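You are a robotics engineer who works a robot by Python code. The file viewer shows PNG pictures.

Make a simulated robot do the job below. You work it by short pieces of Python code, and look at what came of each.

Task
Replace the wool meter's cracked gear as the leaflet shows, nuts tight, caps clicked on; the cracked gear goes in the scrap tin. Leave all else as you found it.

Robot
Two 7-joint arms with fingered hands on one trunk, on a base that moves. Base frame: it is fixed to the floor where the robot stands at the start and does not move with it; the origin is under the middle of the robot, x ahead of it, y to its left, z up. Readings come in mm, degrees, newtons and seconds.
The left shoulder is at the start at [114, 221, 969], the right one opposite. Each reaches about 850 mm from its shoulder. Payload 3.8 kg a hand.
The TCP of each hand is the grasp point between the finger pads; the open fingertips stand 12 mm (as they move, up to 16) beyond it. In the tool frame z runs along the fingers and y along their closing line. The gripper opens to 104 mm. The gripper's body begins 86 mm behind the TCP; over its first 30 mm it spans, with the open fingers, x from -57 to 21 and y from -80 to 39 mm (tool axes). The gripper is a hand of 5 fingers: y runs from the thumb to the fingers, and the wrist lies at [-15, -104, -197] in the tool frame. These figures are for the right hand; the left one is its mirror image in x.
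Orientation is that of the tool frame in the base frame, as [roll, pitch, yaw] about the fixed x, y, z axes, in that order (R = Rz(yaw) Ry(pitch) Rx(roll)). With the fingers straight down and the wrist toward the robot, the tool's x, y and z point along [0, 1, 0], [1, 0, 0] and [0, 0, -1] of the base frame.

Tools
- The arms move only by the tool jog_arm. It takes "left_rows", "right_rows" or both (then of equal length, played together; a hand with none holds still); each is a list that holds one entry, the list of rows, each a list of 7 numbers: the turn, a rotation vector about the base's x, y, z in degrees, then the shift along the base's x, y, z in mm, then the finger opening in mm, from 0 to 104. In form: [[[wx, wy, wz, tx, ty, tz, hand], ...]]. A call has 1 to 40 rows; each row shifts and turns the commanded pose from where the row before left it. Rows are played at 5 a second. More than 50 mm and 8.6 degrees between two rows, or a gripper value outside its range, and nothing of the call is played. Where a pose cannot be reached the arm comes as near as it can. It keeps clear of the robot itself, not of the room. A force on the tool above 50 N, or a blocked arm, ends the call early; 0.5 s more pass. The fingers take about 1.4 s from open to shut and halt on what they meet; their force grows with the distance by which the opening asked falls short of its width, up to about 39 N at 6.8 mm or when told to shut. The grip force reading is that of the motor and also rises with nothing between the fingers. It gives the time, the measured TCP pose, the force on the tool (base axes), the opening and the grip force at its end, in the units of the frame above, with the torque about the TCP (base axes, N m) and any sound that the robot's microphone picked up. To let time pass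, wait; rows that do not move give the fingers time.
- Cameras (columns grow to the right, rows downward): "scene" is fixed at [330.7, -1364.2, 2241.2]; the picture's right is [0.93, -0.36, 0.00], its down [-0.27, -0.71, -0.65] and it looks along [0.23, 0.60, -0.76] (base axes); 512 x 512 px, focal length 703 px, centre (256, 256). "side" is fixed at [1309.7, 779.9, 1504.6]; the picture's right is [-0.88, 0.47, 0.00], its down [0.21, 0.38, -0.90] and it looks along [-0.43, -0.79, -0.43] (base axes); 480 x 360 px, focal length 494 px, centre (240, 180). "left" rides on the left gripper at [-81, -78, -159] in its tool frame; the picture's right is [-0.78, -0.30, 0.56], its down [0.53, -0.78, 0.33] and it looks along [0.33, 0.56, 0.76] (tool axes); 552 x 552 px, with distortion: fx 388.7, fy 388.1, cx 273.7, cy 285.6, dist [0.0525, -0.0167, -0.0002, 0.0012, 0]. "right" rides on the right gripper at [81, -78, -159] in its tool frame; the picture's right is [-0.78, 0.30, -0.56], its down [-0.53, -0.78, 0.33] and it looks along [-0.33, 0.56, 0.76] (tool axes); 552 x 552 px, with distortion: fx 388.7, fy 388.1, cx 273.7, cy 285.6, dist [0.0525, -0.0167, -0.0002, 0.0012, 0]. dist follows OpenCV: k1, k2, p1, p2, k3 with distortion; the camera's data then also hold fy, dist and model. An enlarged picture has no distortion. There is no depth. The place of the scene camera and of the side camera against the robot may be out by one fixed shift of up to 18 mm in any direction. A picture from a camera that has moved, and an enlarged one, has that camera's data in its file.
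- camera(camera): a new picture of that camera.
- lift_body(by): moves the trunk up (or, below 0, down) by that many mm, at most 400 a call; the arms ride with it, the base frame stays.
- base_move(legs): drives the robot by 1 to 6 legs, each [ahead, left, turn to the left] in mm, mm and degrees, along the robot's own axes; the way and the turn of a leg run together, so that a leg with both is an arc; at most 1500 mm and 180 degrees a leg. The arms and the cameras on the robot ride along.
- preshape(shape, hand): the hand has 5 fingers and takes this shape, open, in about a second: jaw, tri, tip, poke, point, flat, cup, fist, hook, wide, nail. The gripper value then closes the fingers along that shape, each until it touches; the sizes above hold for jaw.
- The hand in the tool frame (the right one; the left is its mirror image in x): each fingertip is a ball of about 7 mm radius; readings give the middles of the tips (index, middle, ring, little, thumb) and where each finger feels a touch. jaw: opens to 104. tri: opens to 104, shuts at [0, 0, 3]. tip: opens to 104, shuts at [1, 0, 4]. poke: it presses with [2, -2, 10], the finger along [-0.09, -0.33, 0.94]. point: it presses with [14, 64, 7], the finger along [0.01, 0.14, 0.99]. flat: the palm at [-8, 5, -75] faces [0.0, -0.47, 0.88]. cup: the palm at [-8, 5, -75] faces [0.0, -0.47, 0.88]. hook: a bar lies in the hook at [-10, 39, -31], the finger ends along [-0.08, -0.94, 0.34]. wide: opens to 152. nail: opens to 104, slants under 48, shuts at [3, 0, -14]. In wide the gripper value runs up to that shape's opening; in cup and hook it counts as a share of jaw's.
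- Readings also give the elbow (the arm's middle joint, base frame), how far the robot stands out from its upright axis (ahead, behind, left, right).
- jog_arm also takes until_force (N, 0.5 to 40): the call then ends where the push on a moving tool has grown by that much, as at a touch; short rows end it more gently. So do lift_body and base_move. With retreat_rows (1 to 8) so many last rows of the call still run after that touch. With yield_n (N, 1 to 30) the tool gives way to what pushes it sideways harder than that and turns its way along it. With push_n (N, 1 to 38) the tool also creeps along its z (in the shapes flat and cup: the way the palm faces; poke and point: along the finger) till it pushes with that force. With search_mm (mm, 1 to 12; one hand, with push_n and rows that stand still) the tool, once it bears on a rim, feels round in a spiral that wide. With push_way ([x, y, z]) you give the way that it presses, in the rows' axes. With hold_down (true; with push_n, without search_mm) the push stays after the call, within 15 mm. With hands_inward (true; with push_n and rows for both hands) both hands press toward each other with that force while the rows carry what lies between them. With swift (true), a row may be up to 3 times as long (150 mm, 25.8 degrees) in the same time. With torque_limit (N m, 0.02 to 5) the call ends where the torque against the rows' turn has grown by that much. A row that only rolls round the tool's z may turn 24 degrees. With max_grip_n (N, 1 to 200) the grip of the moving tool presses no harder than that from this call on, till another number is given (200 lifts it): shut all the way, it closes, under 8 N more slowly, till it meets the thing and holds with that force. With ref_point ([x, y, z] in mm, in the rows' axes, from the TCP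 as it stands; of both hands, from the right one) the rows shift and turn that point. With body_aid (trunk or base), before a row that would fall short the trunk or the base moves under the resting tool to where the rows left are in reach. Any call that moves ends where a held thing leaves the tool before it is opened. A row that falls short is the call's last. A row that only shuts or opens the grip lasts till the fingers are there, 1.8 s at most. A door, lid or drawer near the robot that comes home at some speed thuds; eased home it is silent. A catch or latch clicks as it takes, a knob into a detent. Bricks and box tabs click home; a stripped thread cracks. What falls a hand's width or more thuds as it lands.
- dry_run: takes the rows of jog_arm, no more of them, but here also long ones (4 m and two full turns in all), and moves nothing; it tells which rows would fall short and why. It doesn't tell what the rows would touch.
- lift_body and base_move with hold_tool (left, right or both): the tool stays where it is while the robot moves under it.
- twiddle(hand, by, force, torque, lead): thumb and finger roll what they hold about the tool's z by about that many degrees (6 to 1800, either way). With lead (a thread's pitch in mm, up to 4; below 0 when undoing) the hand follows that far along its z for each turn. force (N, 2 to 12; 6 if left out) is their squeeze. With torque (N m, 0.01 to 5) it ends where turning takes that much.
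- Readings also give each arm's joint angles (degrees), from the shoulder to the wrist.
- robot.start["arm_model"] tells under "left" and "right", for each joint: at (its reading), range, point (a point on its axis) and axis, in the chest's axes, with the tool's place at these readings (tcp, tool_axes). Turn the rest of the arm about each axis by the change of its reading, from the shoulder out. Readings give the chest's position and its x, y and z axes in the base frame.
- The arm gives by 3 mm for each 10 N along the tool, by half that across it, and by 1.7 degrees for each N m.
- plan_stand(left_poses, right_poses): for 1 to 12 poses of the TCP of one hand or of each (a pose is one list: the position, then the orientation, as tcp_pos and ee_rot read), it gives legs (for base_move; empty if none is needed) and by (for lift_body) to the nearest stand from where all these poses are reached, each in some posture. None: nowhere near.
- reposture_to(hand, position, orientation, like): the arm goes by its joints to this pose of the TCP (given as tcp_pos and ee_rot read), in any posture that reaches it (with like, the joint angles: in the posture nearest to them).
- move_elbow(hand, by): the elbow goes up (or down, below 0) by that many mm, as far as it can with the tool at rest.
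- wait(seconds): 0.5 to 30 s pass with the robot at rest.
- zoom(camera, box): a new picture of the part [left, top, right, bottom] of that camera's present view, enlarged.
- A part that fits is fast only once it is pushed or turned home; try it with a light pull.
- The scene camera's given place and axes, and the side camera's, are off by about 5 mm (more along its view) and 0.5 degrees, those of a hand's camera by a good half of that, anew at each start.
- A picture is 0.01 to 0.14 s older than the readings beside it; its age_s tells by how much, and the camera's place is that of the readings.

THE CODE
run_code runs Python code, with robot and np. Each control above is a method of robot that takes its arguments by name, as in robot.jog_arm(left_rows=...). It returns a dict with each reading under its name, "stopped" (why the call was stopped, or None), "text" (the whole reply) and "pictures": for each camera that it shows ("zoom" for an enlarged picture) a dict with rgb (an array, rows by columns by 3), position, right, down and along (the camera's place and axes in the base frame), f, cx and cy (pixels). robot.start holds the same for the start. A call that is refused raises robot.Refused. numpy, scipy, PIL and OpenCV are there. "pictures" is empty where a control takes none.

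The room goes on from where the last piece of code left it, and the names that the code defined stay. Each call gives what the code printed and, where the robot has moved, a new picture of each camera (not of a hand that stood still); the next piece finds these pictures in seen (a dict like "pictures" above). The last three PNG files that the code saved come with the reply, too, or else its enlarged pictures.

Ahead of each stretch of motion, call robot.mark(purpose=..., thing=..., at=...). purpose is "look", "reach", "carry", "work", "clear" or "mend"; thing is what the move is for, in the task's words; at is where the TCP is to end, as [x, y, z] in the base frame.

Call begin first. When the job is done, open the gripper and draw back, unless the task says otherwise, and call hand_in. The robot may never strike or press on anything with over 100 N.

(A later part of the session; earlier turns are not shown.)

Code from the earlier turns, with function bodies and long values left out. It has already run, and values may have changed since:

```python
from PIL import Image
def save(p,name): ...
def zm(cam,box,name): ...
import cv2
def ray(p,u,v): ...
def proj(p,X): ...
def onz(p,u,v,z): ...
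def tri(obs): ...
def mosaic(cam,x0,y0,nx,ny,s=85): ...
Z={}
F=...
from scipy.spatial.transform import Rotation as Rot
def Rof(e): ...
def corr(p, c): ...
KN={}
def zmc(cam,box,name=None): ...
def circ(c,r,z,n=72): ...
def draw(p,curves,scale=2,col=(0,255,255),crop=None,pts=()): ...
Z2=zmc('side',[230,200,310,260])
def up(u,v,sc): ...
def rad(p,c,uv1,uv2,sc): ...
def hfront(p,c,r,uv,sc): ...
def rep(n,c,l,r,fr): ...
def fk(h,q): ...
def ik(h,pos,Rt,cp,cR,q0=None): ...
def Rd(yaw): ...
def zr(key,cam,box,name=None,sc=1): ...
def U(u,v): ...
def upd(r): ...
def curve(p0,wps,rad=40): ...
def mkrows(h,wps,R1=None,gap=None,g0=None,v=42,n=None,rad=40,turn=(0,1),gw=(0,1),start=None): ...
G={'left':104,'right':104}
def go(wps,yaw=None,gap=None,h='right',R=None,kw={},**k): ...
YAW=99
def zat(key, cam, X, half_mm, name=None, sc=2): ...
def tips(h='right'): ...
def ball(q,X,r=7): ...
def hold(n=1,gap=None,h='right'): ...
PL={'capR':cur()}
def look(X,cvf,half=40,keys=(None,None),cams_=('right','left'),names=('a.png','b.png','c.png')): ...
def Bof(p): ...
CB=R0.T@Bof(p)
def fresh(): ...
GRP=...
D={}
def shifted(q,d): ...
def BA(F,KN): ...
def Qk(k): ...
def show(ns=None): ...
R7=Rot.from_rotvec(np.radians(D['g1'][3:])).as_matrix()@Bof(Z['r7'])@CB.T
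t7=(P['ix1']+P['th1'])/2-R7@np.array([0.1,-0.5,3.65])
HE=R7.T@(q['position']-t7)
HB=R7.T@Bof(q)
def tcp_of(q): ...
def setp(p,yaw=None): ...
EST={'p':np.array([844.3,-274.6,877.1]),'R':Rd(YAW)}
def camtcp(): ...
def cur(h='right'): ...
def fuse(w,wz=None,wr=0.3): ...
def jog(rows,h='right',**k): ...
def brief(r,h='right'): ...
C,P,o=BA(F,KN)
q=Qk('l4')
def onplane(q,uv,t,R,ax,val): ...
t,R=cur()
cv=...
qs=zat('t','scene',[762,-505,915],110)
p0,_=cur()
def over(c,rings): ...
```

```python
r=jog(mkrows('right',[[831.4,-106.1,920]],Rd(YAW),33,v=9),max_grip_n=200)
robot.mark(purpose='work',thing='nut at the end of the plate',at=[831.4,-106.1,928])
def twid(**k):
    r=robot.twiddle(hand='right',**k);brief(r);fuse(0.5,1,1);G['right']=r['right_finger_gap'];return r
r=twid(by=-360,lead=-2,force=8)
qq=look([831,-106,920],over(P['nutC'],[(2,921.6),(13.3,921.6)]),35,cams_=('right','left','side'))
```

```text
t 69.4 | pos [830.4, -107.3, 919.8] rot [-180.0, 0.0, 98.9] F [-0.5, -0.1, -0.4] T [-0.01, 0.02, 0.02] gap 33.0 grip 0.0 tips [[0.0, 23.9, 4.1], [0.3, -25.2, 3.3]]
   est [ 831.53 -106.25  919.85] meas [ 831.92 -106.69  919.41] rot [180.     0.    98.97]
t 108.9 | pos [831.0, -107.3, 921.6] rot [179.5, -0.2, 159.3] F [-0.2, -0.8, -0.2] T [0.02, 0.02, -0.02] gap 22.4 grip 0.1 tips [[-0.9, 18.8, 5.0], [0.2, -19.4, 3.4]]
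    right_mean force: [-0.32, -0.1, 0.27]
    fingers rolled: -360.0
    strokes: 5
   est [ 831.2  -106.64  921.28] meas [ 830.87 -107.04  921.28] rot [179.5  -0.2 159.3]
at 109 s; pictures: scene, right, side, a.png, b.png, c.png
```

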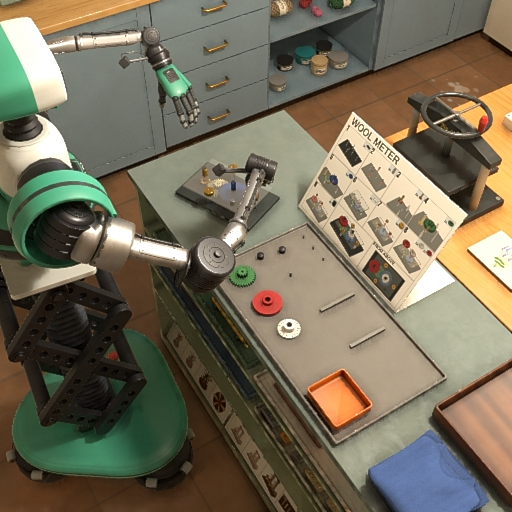

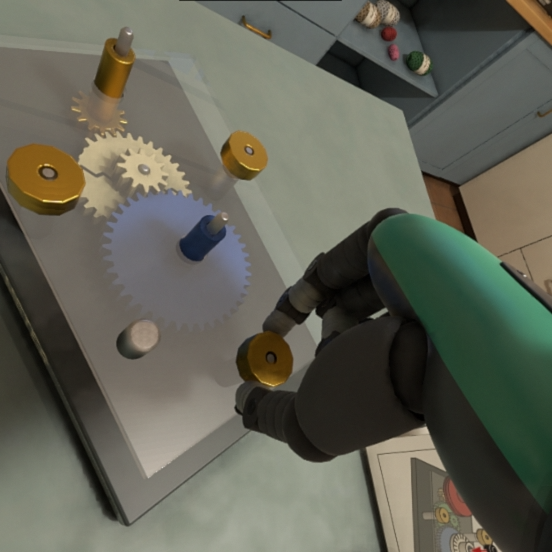

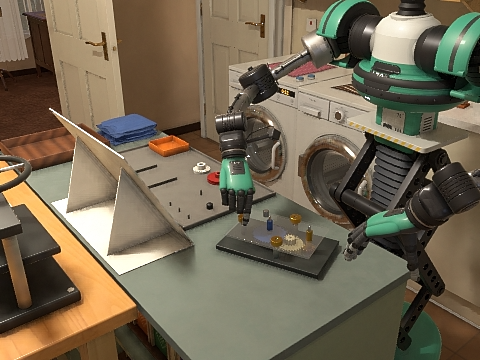

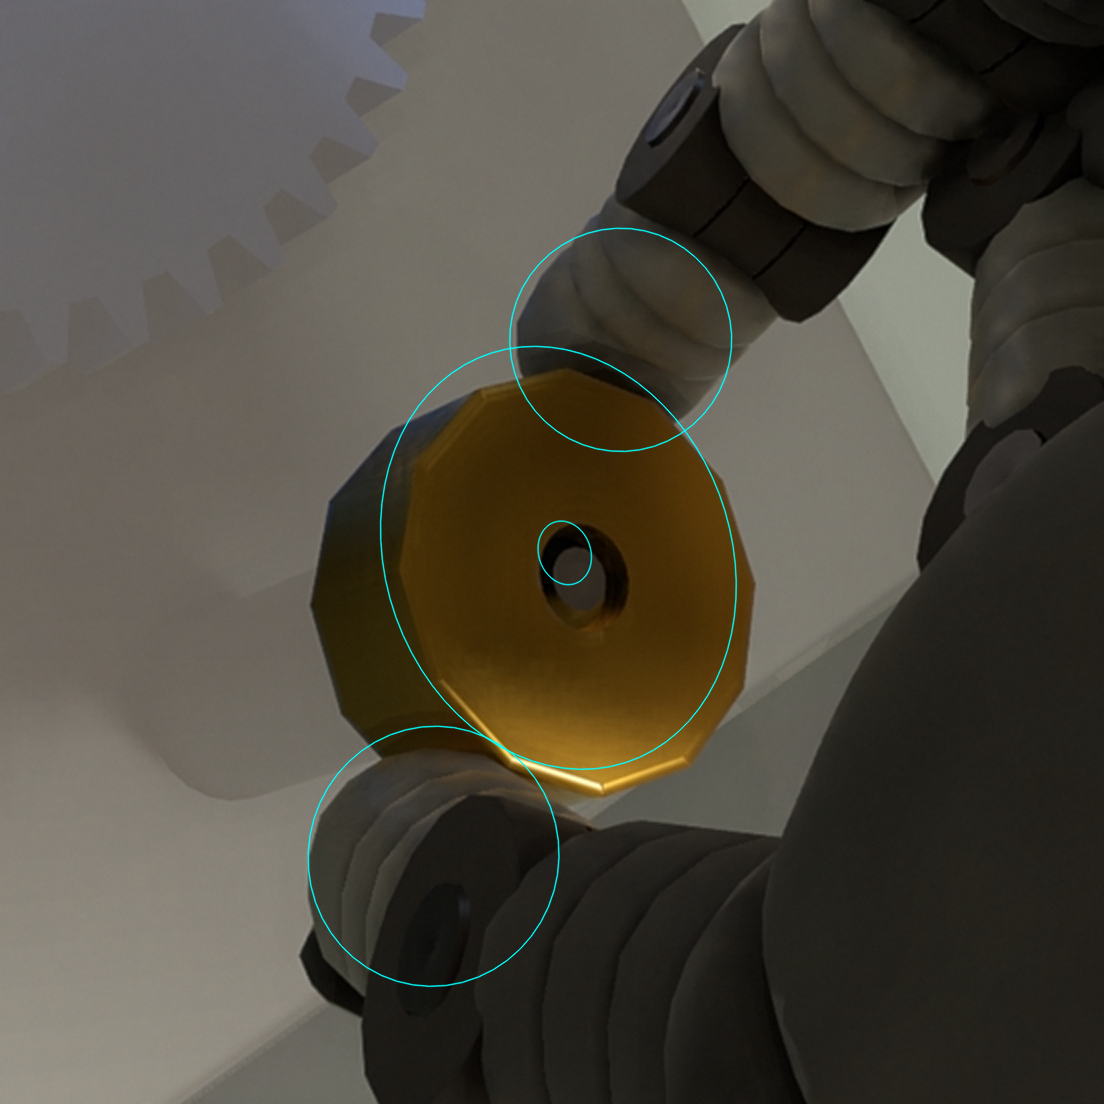

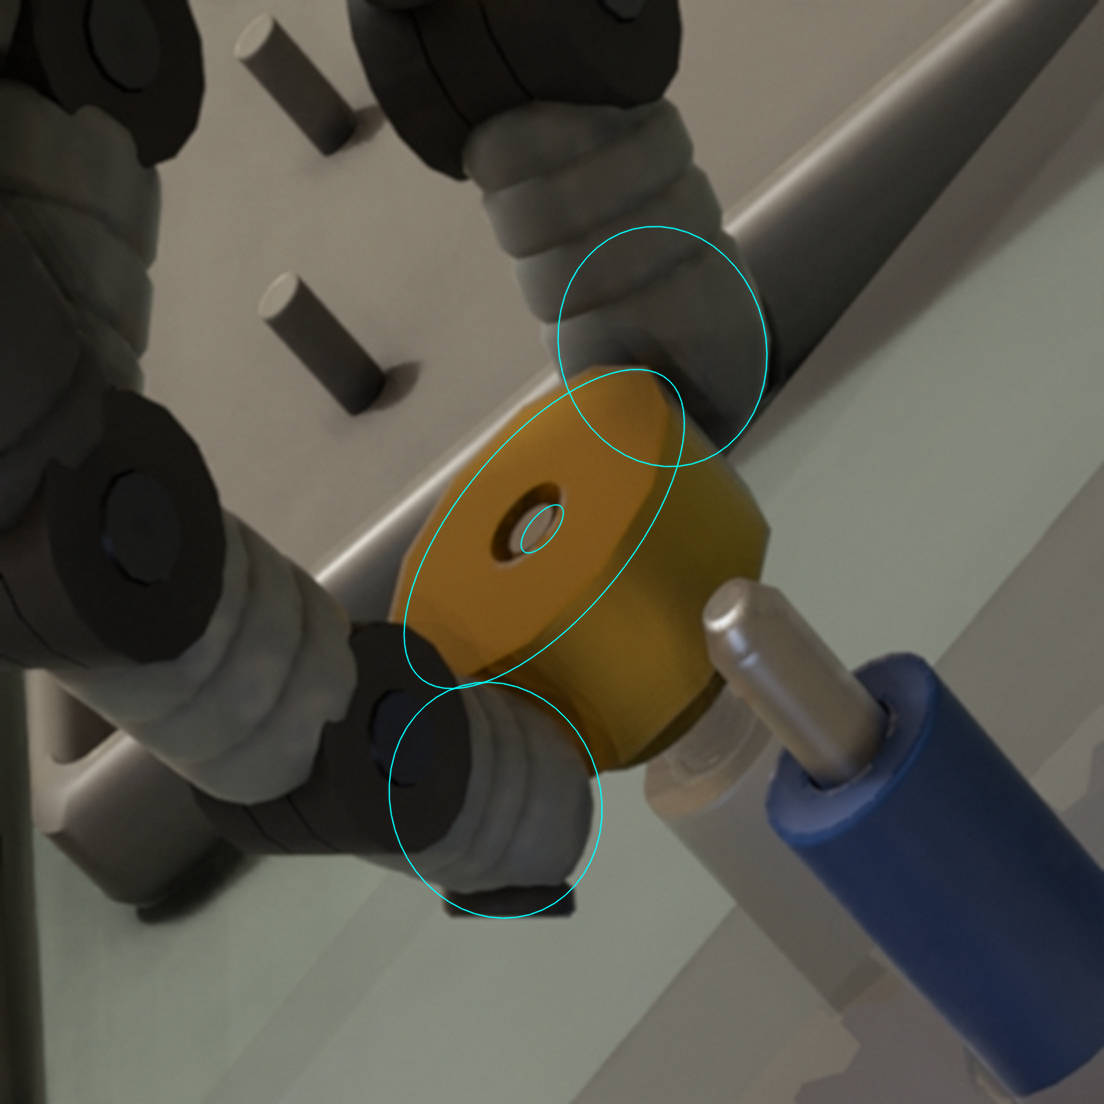

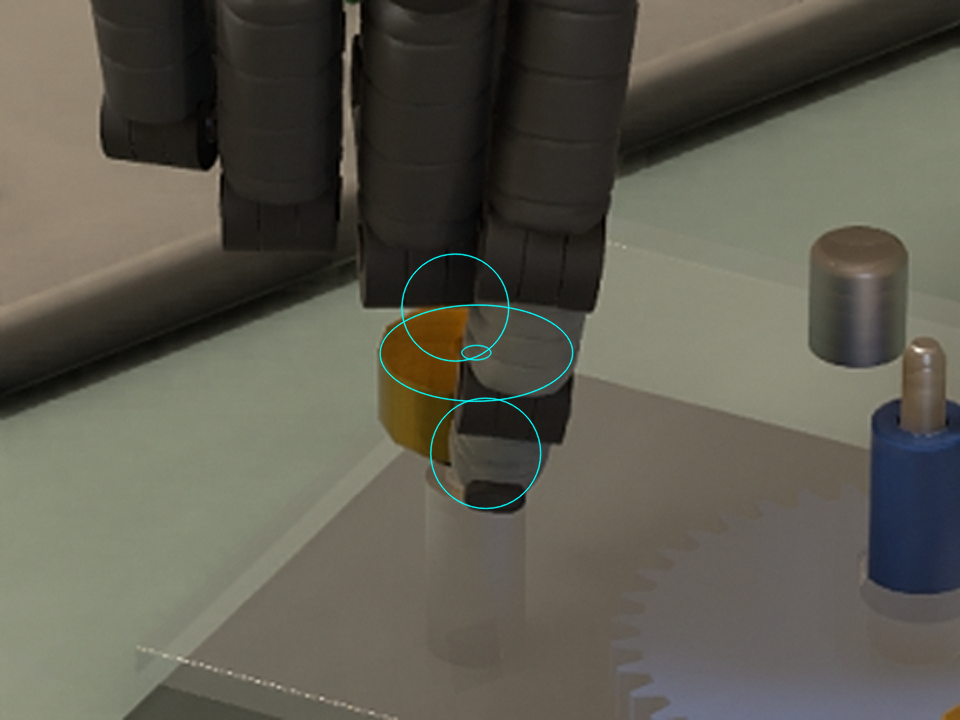

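```python
def cmp_side(X,half=22,ref=None,name='a.png'):
    ref=ref or Z2;now=zmc('side',[230,200,310,260]) if ref is Z2 else zmc('side',[248,205,328,265])
    u,v=proj(now,X)[0].astype(int);h=int(half*2.7)
    def cr(im):
        im=np.pad(im,((100,100),(100,100),(0,0)));return cv2.resize(im[v-h+100:v+h+100,u-h+100:u+h+100],None,fx=6,fy=6,interpolation=cv2.INTER_CUBIC)
    im=np.hstack([cr(ref['rgb']),cr(now['rgb'])])
    for y in range(0,im.shape[0],28): im[y,::4]=(0,255,255)
    Image.fromarray(im).save(name)
cmp_side([831,-106,914])
print(r['text'][-600:])
q=zat('t','left',[831,-106,918],16,'b.png')
```

```text
[0.02, 0.02, -0.02]
right_finger_gap: 22.4
right_grasp_force: 0.1
right_shape: tip
right_fingertips: [[-0.9, 18.8, 5.0], [-9.1, -2.1, -58.0], [-24.7, -3.3, -65.3], [-37.1, -4.1, -70.7], [0.2, -19.4, 3.4]]
right_joint angles: [60.4, 24.0, -68.5, 77.8, 72.6, -54.8, -20.1]
right_elbow: [590.8, -457.2, 1130.7]
trunk travel left (down, up): [-339.0, 118.0]
robot x, y, heading: [301.9, -164.4, 4.7]
stands out: [599.0, 365.0, 554.0, 392.0]
chest position: [283.3, -166.2, 1268.1]
chest axes: [[0.9959, 0.0818, -0.0382], [-0.0819, 0.9966, 0.0], [0.038, 0.0032, 0.9993]]
fingers rolled: -360.0
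strokes: 5
at 109 s; pictures: a.png, b.png
```

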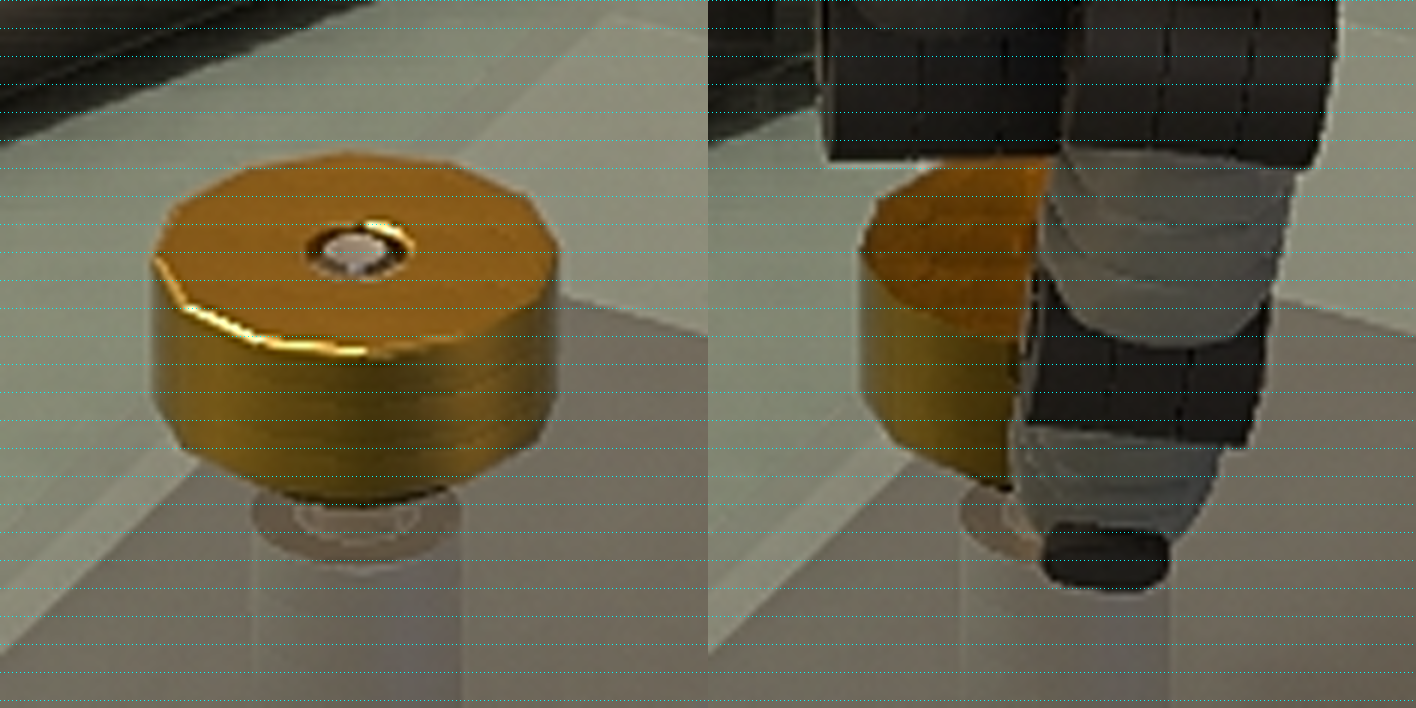

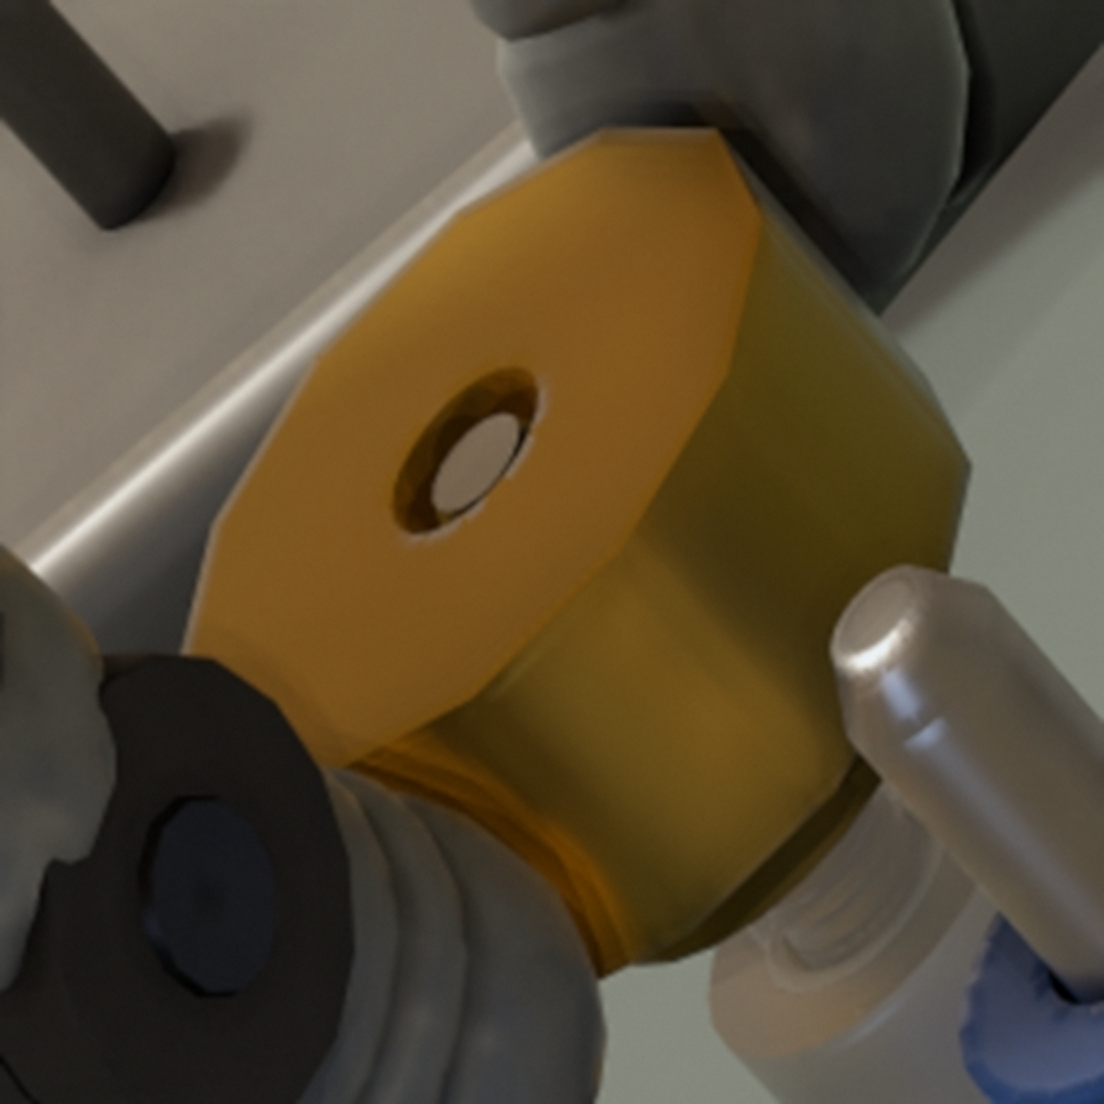

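```python
def handeye():
    global HE,HB
    q=Qk('r7');R7=Rot.from_rotvec(np.radians(D['g1'][3:])).as_matrix()@Bof(Z['r7'])@CB.T
    t7=(P['ix1']+P['th1'])/2-R7@np.array([0.1,-0.5,3.65])
    HE=R7.T@(q['position']-t7);HB=R7.T@Bof(q)
handeye();print(HE)
def toolcam(z):
    q=dict(z);q['position']=HE.copy();q['right'],q['down'],q['along']=HB.T;return q
def estcam(z):
    t,R=cur();q=dict(z);q['position']=t+R@HE;q['right'],q['down'],q['along']=(R@HB).T;return q
print('stud in tool',onz(toolcam(Z['tright']),*U(580,578),-0.3))
zr('r12','right',[0,10,400,410],'a.png',2);GRP['r12']='g6'
for y in (20,35,50,175,190,205):
    d=robot.dry_run(right_rows=[[[0,0,y-159.3,0,0,0,34]]]);print(y,d['text'].split('\n')[0][:200])
```

```text
[  78.38  -77.22 -154.2 ]
stud in tool [-0.94 -0.15 -0.3 ]
20 every row is in reach
35 every row is in reach
50 every row is in reach
175 every row is in reach
190 every row is in reach
205 every row is in reach
at 109 s; pictures: scene, side, a.png
```

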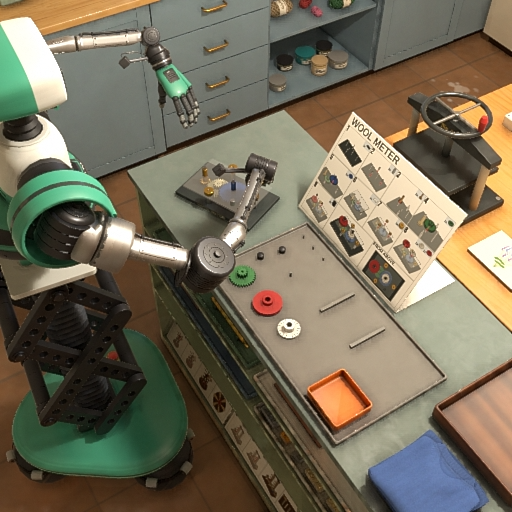

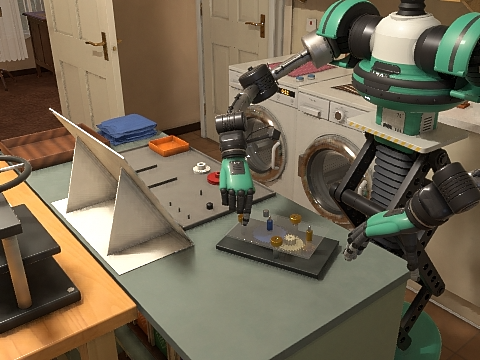

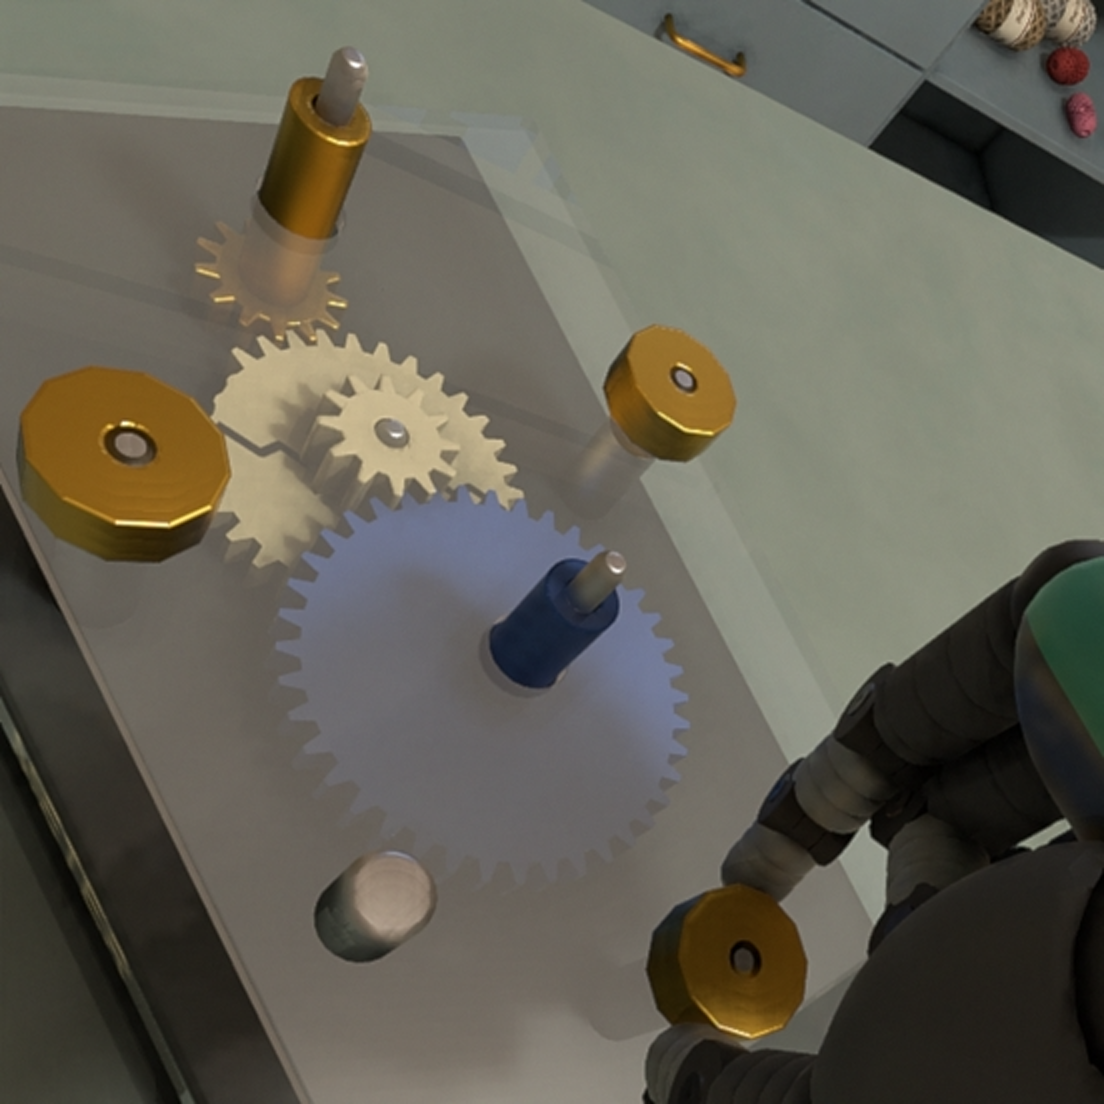

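```python
def yawnow(): 
    R=EST['R'];y=np.degrees(np.arctan2(R[1,0],R[0,0]));return y if y>-60 else y+360
def spin(dy,dz=0,gap=None,vmax=20,dxy=(0,0)):
    n=1
    while True:
        k=np.arange(n);v=np.minimum(1,np.minimum((k+0.9)/2.4,(n-k-0.1)/2.4));v=v/v.sum()
        if abs(dy)*v.max()<=vmax: break
        n+=1
    g=G['right'] if gap is None else gap
    return [[0,0,float(dy*a),float(dxy[0]*a),float(dxy[1]*a),float(dz*a),float(g)] for a in v]
EST['R']=Rd(159.2)
r=jog(hold(1,36)+spin(40-159.2,-0.6,36,20)+hold(1,0),max_grip_n=14)
r=jog(spin(140,1.8,0,13)+hold(2,0))
cmp_side([831,-106,914])
q=zat('t','left',[831,-106,918],25,'b.png');q=zat('t','right',[831,-106,918],25,'c.png')
```

```text
t 113.0 | pos [830.7, -107.5, 920.9] rot [179.1, 0.1, 39.9] F [0.7, -4.0, 0.0] T [-0.05, -0.04, -0.02] gap 17.9 grip 14.4 tips [[0.5, 16.0, 5.1], [0.3, -18.8, 3.5]]
    right_touch: [[0.3, 12.0, 3.8], -, -, -, [-1.0, -13.3, 2.8]]
   est [ 831.43 -106.65  920.66] meas [ 832.12 -106.65  920.61] rot [179.73   0.03  39.97]
t 116.2 | pos [829.9, -105.2, 921.8] rot [179.1, -0.4, -180.0] F [2.8, 1.0, -0.2] T [0.03, 0.01, 0.0] gap 17.2 grip 14.1 tips [[0.8, 15.5, 4.1], [0.3, -18.8, 3.5]]
    right_mean force: [3.04, 1.53, -0.32]
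    right_touch: [[1.2, 12.5, 3.8], -, -, -, [0.4, -13.5, 2.4]]
   est [ 831.09 -106.55  922.27] meas [ 830.05 -106.26  921.67] rot [179.54  -0.1  179.98]
at 116 s; pictures: scene, right, side, a.png, b.png, c.png
```

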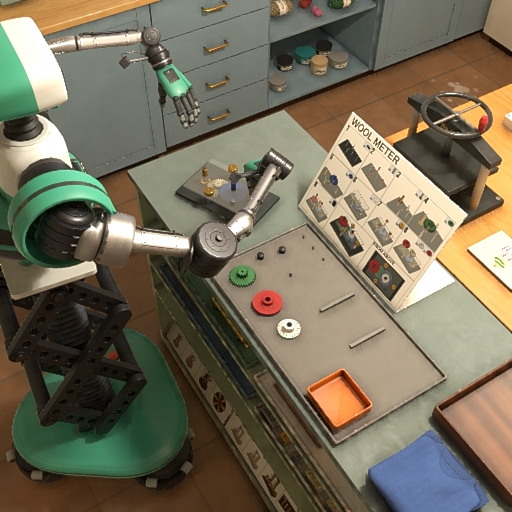

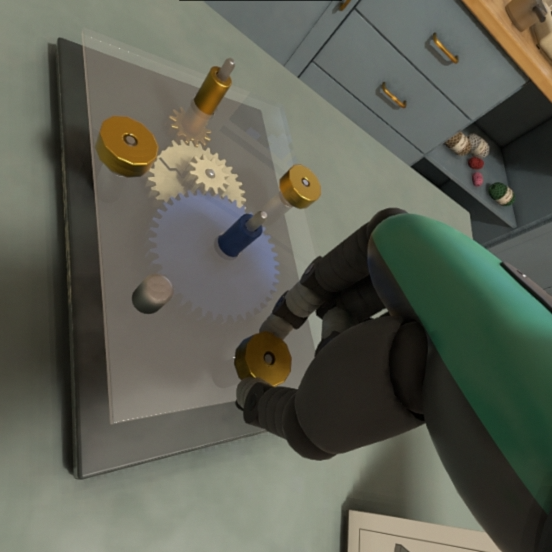

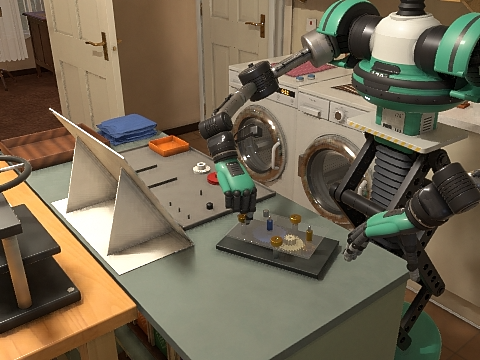

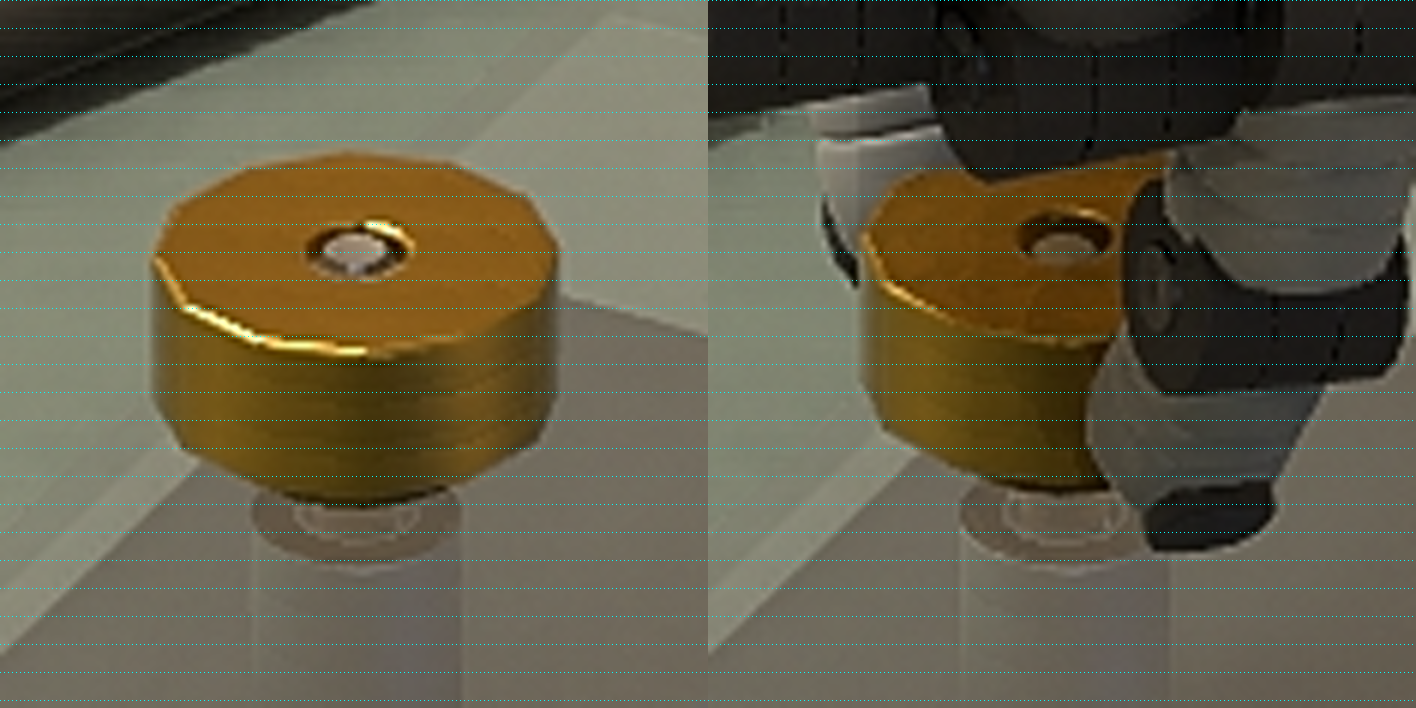

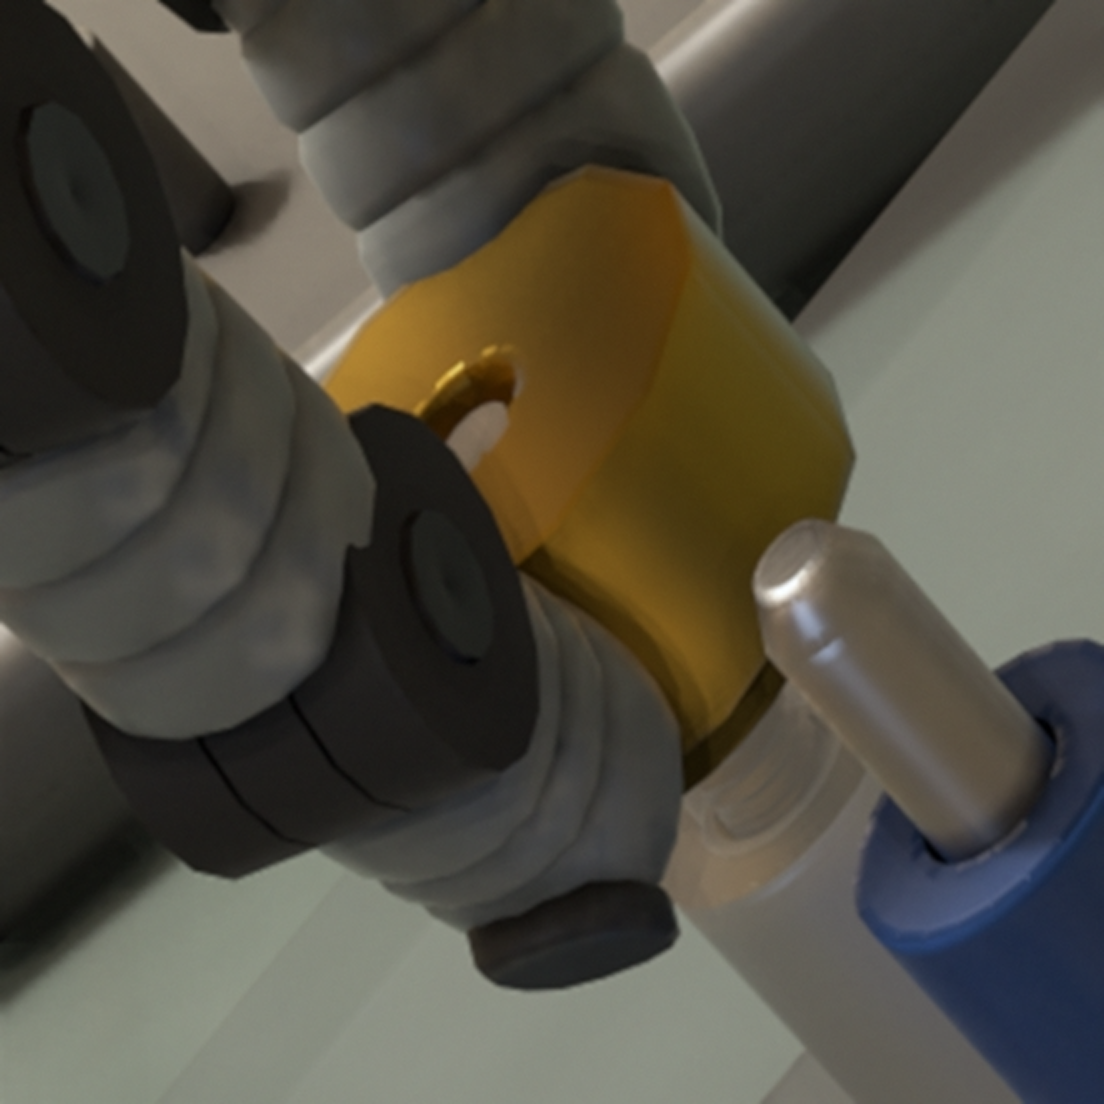

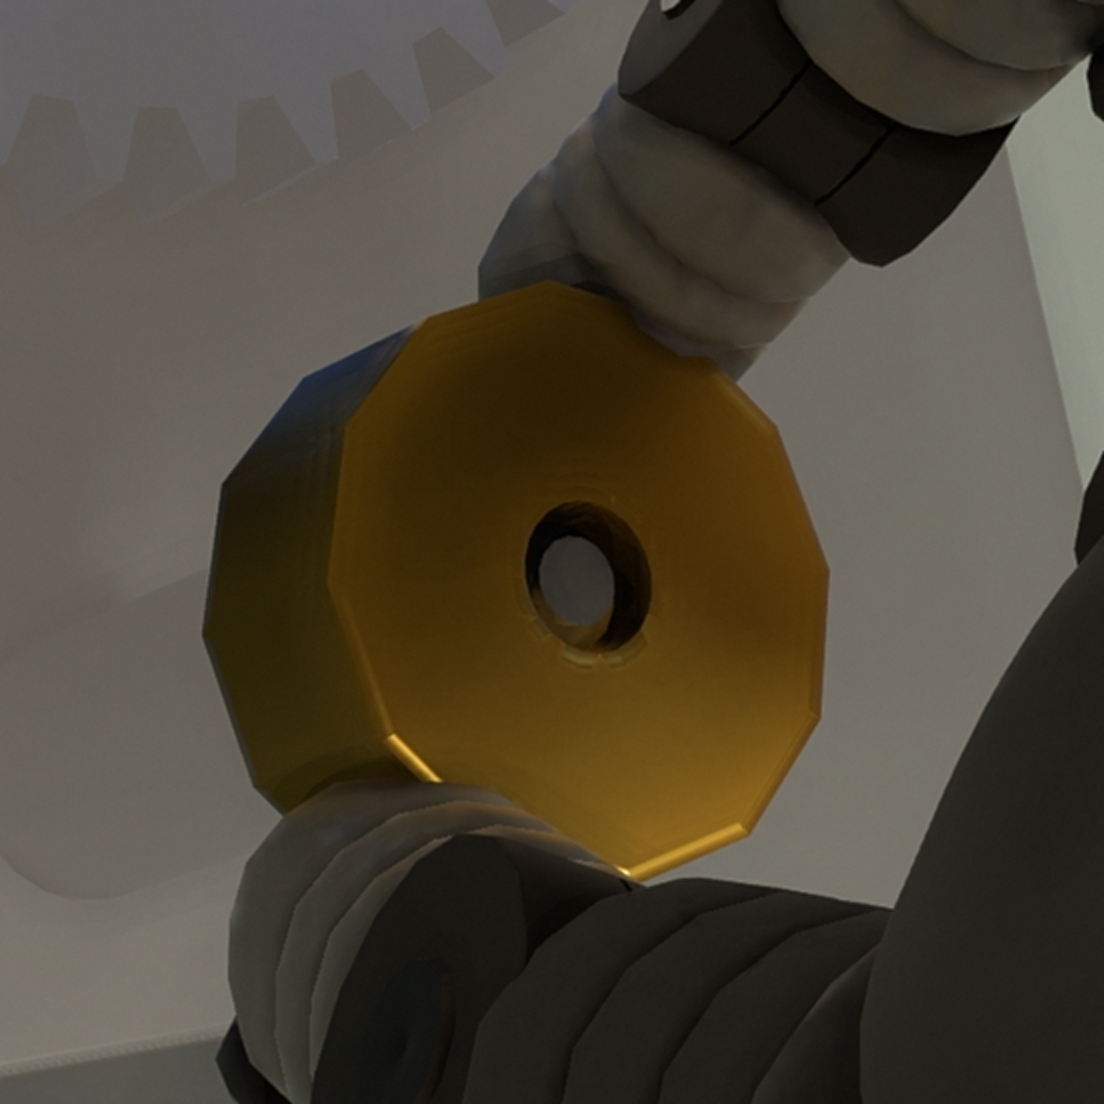

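```python
def undo_stroke(c,z0,y0=40,dy=140,pull=3.5,grip=14,first=False):
    p,_=cur()
    rows=([] if first else hold(1,35))+spin(y0-yawnow(),z0-p[2],35,20,dxy=(c[0]-p[0],c[1]-p[1]))+hold(1,0)+spin(dy,pull,0,13)+hold(2,0)
    return jog(rows,max_grip_n=grip)
r=undo_stroke([831.6,-106.9],920.8)
cmp_side([831,-106,914])
```

```text
t 123.6 | pos [831.9, -106.8, 922.3] rot [179.3, -0.1, 179.9] F [0.3, -1.6, -3.3] T [-0.02, -0.01, -0.01] gap 21.9 grip 14.1 tips [[0.6, 17.3, 2.6], [1.5, -16.7, 2.5]]
    right_mean force: [0.75, -1.79, -3.06]
    right_touch: [[0.3, 12.9, 3.0], -, -, -, [-0.5, -11.2, 3.0]]
   est [ 831.39 -107.05  923.81] meas [ 830.75 -107.51  922.34] rot [179.47  -0.1  179.97]
at 124 s; pictures: scene, right, side, a.png
```

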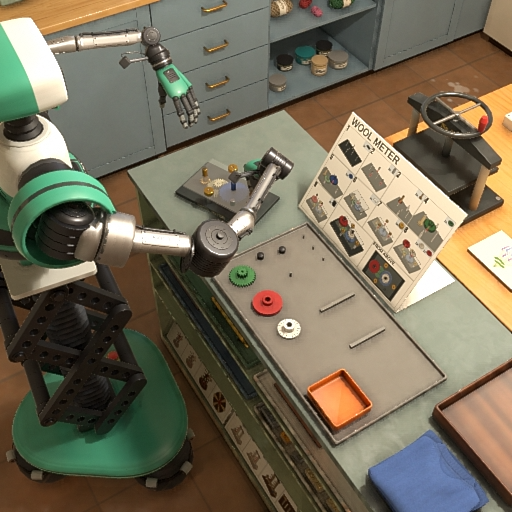

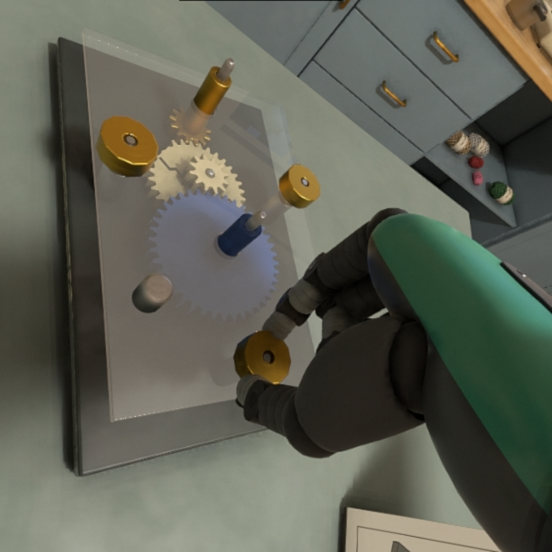

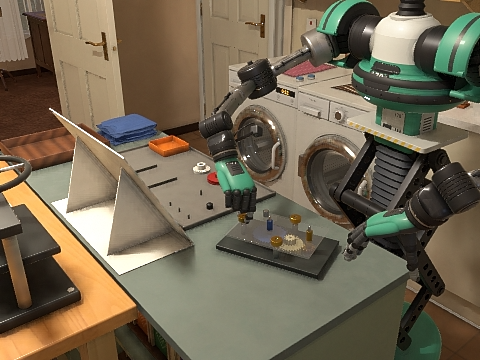

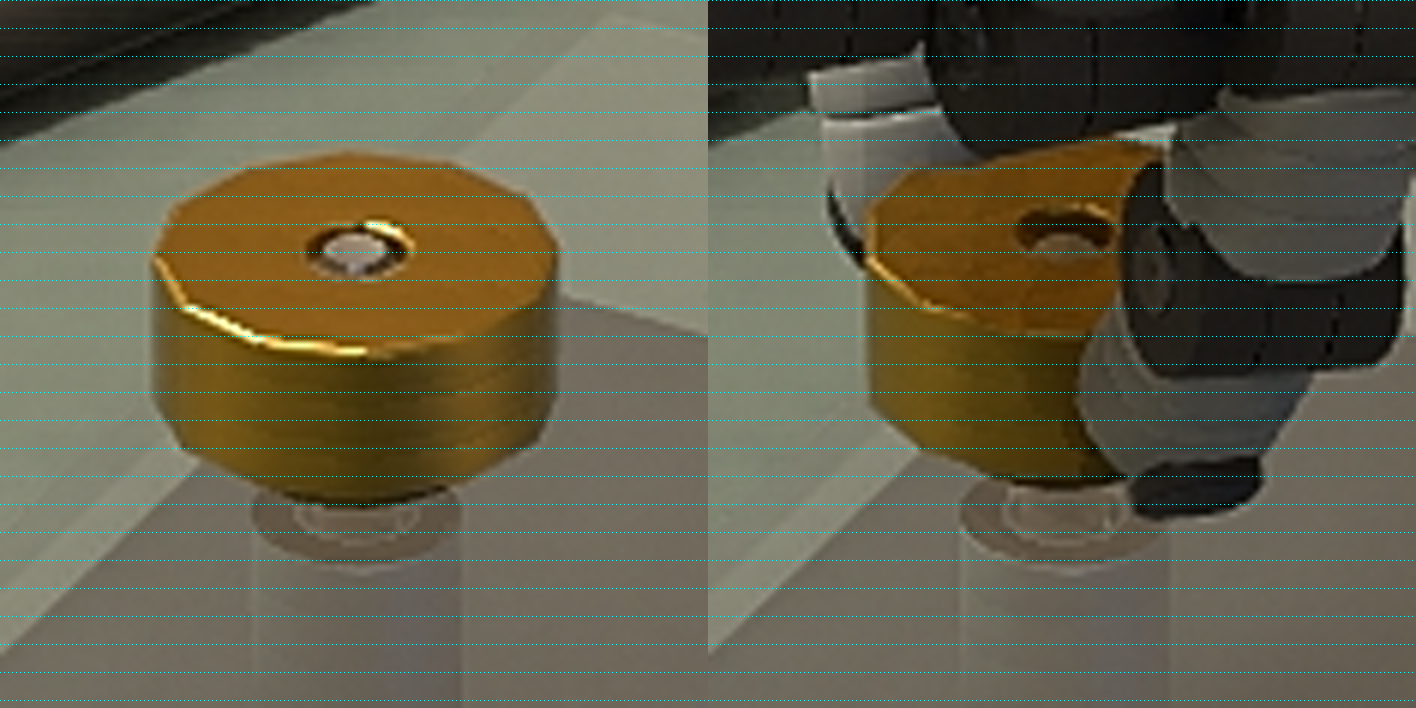

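```python
def jog0(rows,**k):
    # as jog, but keeps the commanded pose as it is (for moves under load)
    r=robot.jog_arm(right_rows=[rows],**k);G['right']=rows[-1][6];brief(r)
    for w in rows:
        EST['p']=EST['p']+np.array(w[3:6]);EST['R']=Rot.from_rotvec(w[:3],degrees=True).as_matrix()@EST['R']
    if r['stopped']: fuse(0.5,1,1)
    return r
def undo_stroke(c,z0,y0=40,dy=140,pull=3.5,grip=14,first=False):
    p,_=cur()
    rows=([] if first else hold(1,35))+spin(y0-yawnow(),z0-p[2],35,20,dxy=(c[0]-p[0],c[1]-p[1]))+hold(1,0)+spin(dy,pull,0,13)+hold(2,0)
    return jog0(rows,max_grip_n=grip)
EST['p'][2]=924.3
for i in range(3):
    r=undo_stroke([831.6,-107.0],921.2+0.4*i)
    if r['stopped'] or abs(r['right_mean force'][2])<1.0: break
cmp_side([831,-106,914])
```

```text
t 131.0 | pos [832.2, -107.0, 922.7] rot [179.4, 0.0, 180.0] F [0.7, -2.1, -3.4] T [0.0, -0.04, -0.03] gap 20.3 grip 14.0 tips [[0.6, 17.2, 3.9], [1.5, -16.7, 2.5]]
    right_mean force: [0.18, -1.35, -4.01]
    right_touch: [[0.8, 13.0, 4.5], -, -, -, [0.7, -12.3, 3.8]]
t 139.0 | pos [832.4, -105.2, 924.3] rot [179.1, -0.3, 180.0] F [3.5, -0.8, -4.2] T [0.02, -0.02, -0.02] gap 16.6 grip 14.2 tips [[1.1, 16.0, 4.4], [2.6, -17.4, 2.7]]
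    right_mean force: [3.34, -0.13, -4.69]
    right_touch: [[1.3, 11.3, 4.6], -, -, -, [2.5, -13.0, 2.4]]
t 146.8 | pos [831.8, -106.7, 924.1] rot [179.4, -0.1, -180.0] F [-1.2, 0.5, -4.3] T [0.01, -0.01, -0.06] gap 17.6 grip 14.1 tips [[-0.4, 16.0, 3.0], [1.0, -18.3, 2.9]]
    right_mean force: [-1.66, 0.06, -4.23]
    right_touch: [[-0.4, 12.3, 4.2], -, -, -, [1.4, -12.7, 2.3]]
at 147 s; pictures: scene, right, side, a.png
```

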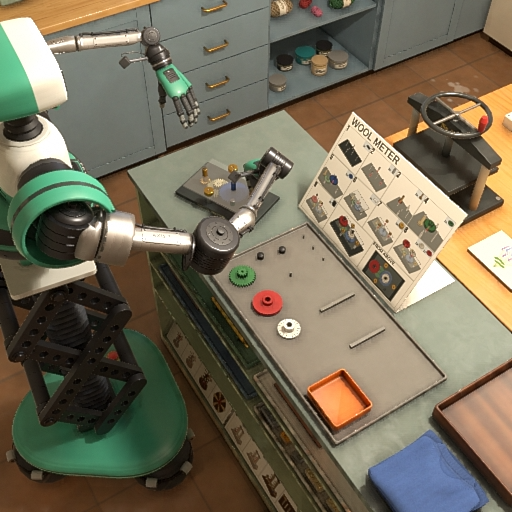

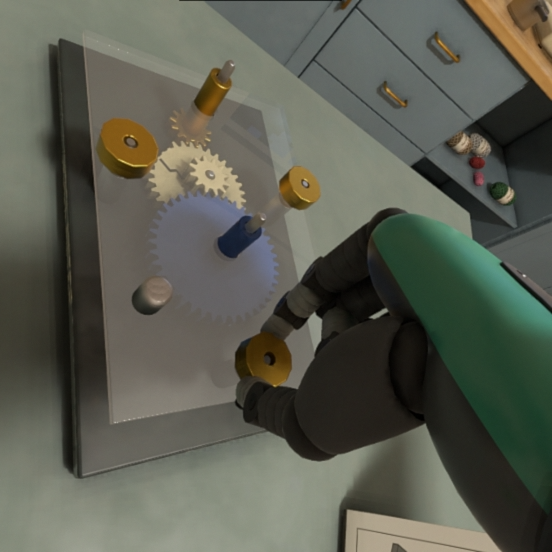

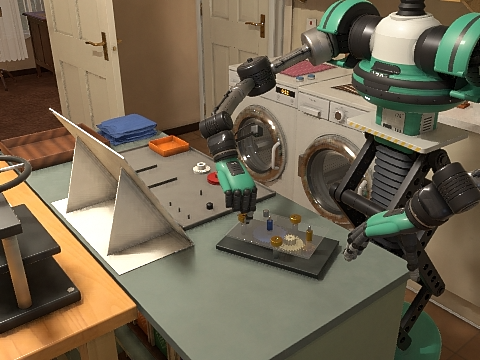

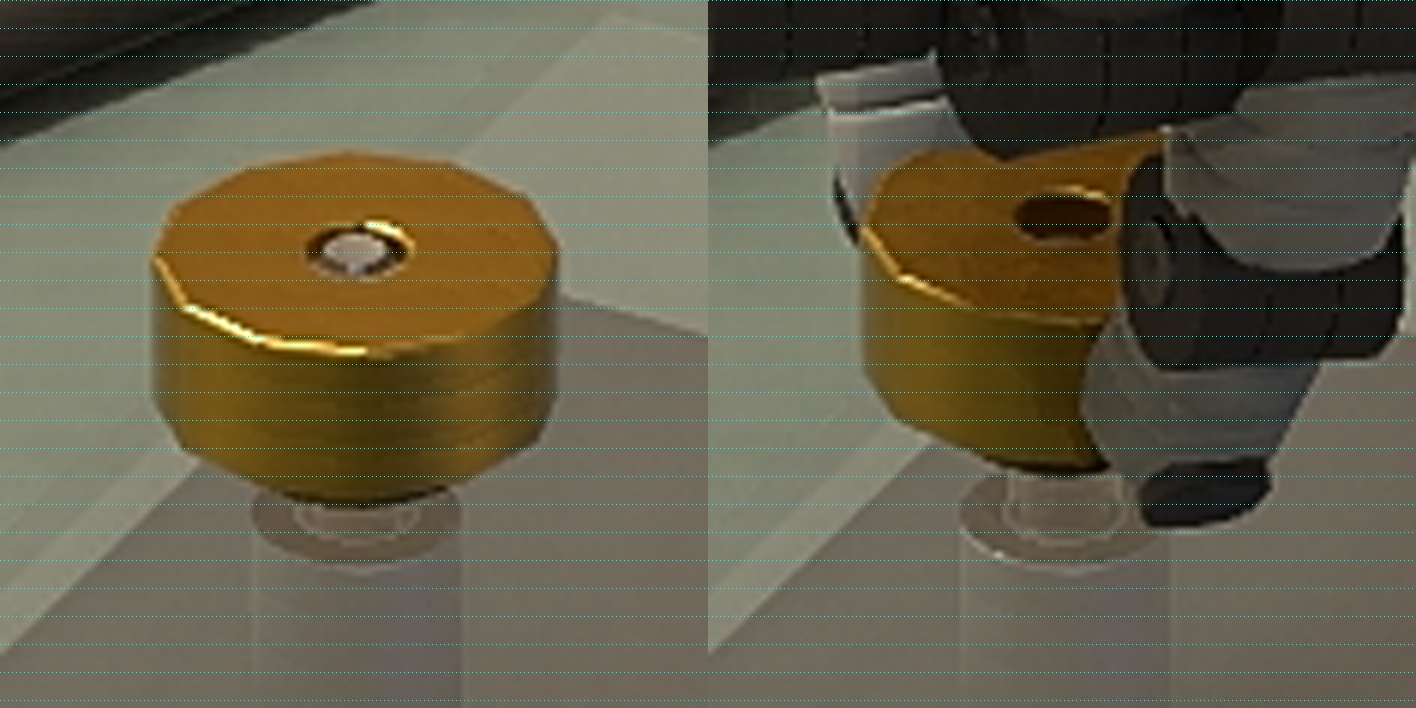

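```python
for i in range(4):
    r=undo_stroke([831.6,-107.0],922.3+0.44*i,y0=30,dy=160)
    if r['stopped'] or abs(r['right_mean force'][2])<1.2: break
cmp_side([831,-106,914])
```

```text
t 155.0 | pos [830.4, -107.3, 924.4] rot [179.1, 0.0, -170.4] F [-0.9, -1.4, -6.7] T [0.03, 0.02, -0.07] gap 19.3 grip 14.0 tips [[0.1, 16.6, 4.8], [1.9, -17.3, 3.4]]
    right_mean force: [-1.03, -2.05, -6.48]
    right_touch: [[0.6, 13.2, 3.3], -, -, -, [1.2, -12.0, 2.7]]
t 164.3 | pos [832.5, -105.1, 925.4] rot [179.1, -0.1, -170.0] F [3.2, 1.5, -2.4] T [0.05, -0.03, -0.04] gap 18.7 grip 14.1 tips [[0.6, 15.7, 4.1], [2.4, -17.9, 2.5]]
    right_mean force: [2.7, 0.44, -2.86]
    right_touch: [[1.8, 12.3, 3.5], -, -, -, [0.5, -12.2, 2.3]]
t 172.6 | pos [832.3, -107.1, 925.0] rot [179.2, -0.3, -170.2] F [0.5, -1.0, -4.7] T [0.01, 0.0, 0.0] gap 19.7 grip 13.5 tips [[1.4, 17.1, 3.9], [0.5, -17.0, 3.0]]
    right_mean force: [-0.24, -2.26, -4.82]
    right_touch: [[1.4, 13.3, 4.1], -, -, -, [0.9, -12.7, 2.4]]
t 180.9 | pos [831.1, -106.2, 926.9] rot [179.3, -0.1, -170.0] F [-0.2, -0.1, -0.3] T [-0.01, -0.03, -0.01] gap 20.9 grip 13.8 tips [[0.3, 15.4, 3.9], [0.1, -17.7, 2.9]]
    right_mean force: [-0.22, -0.39, -0.68]
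    right_touch: [[0.8, 12.3, 3.5], -, -, -, [-0.2, -13.3, 2.8]]
at 181 s; pictures: scene, right, side, a.png
```

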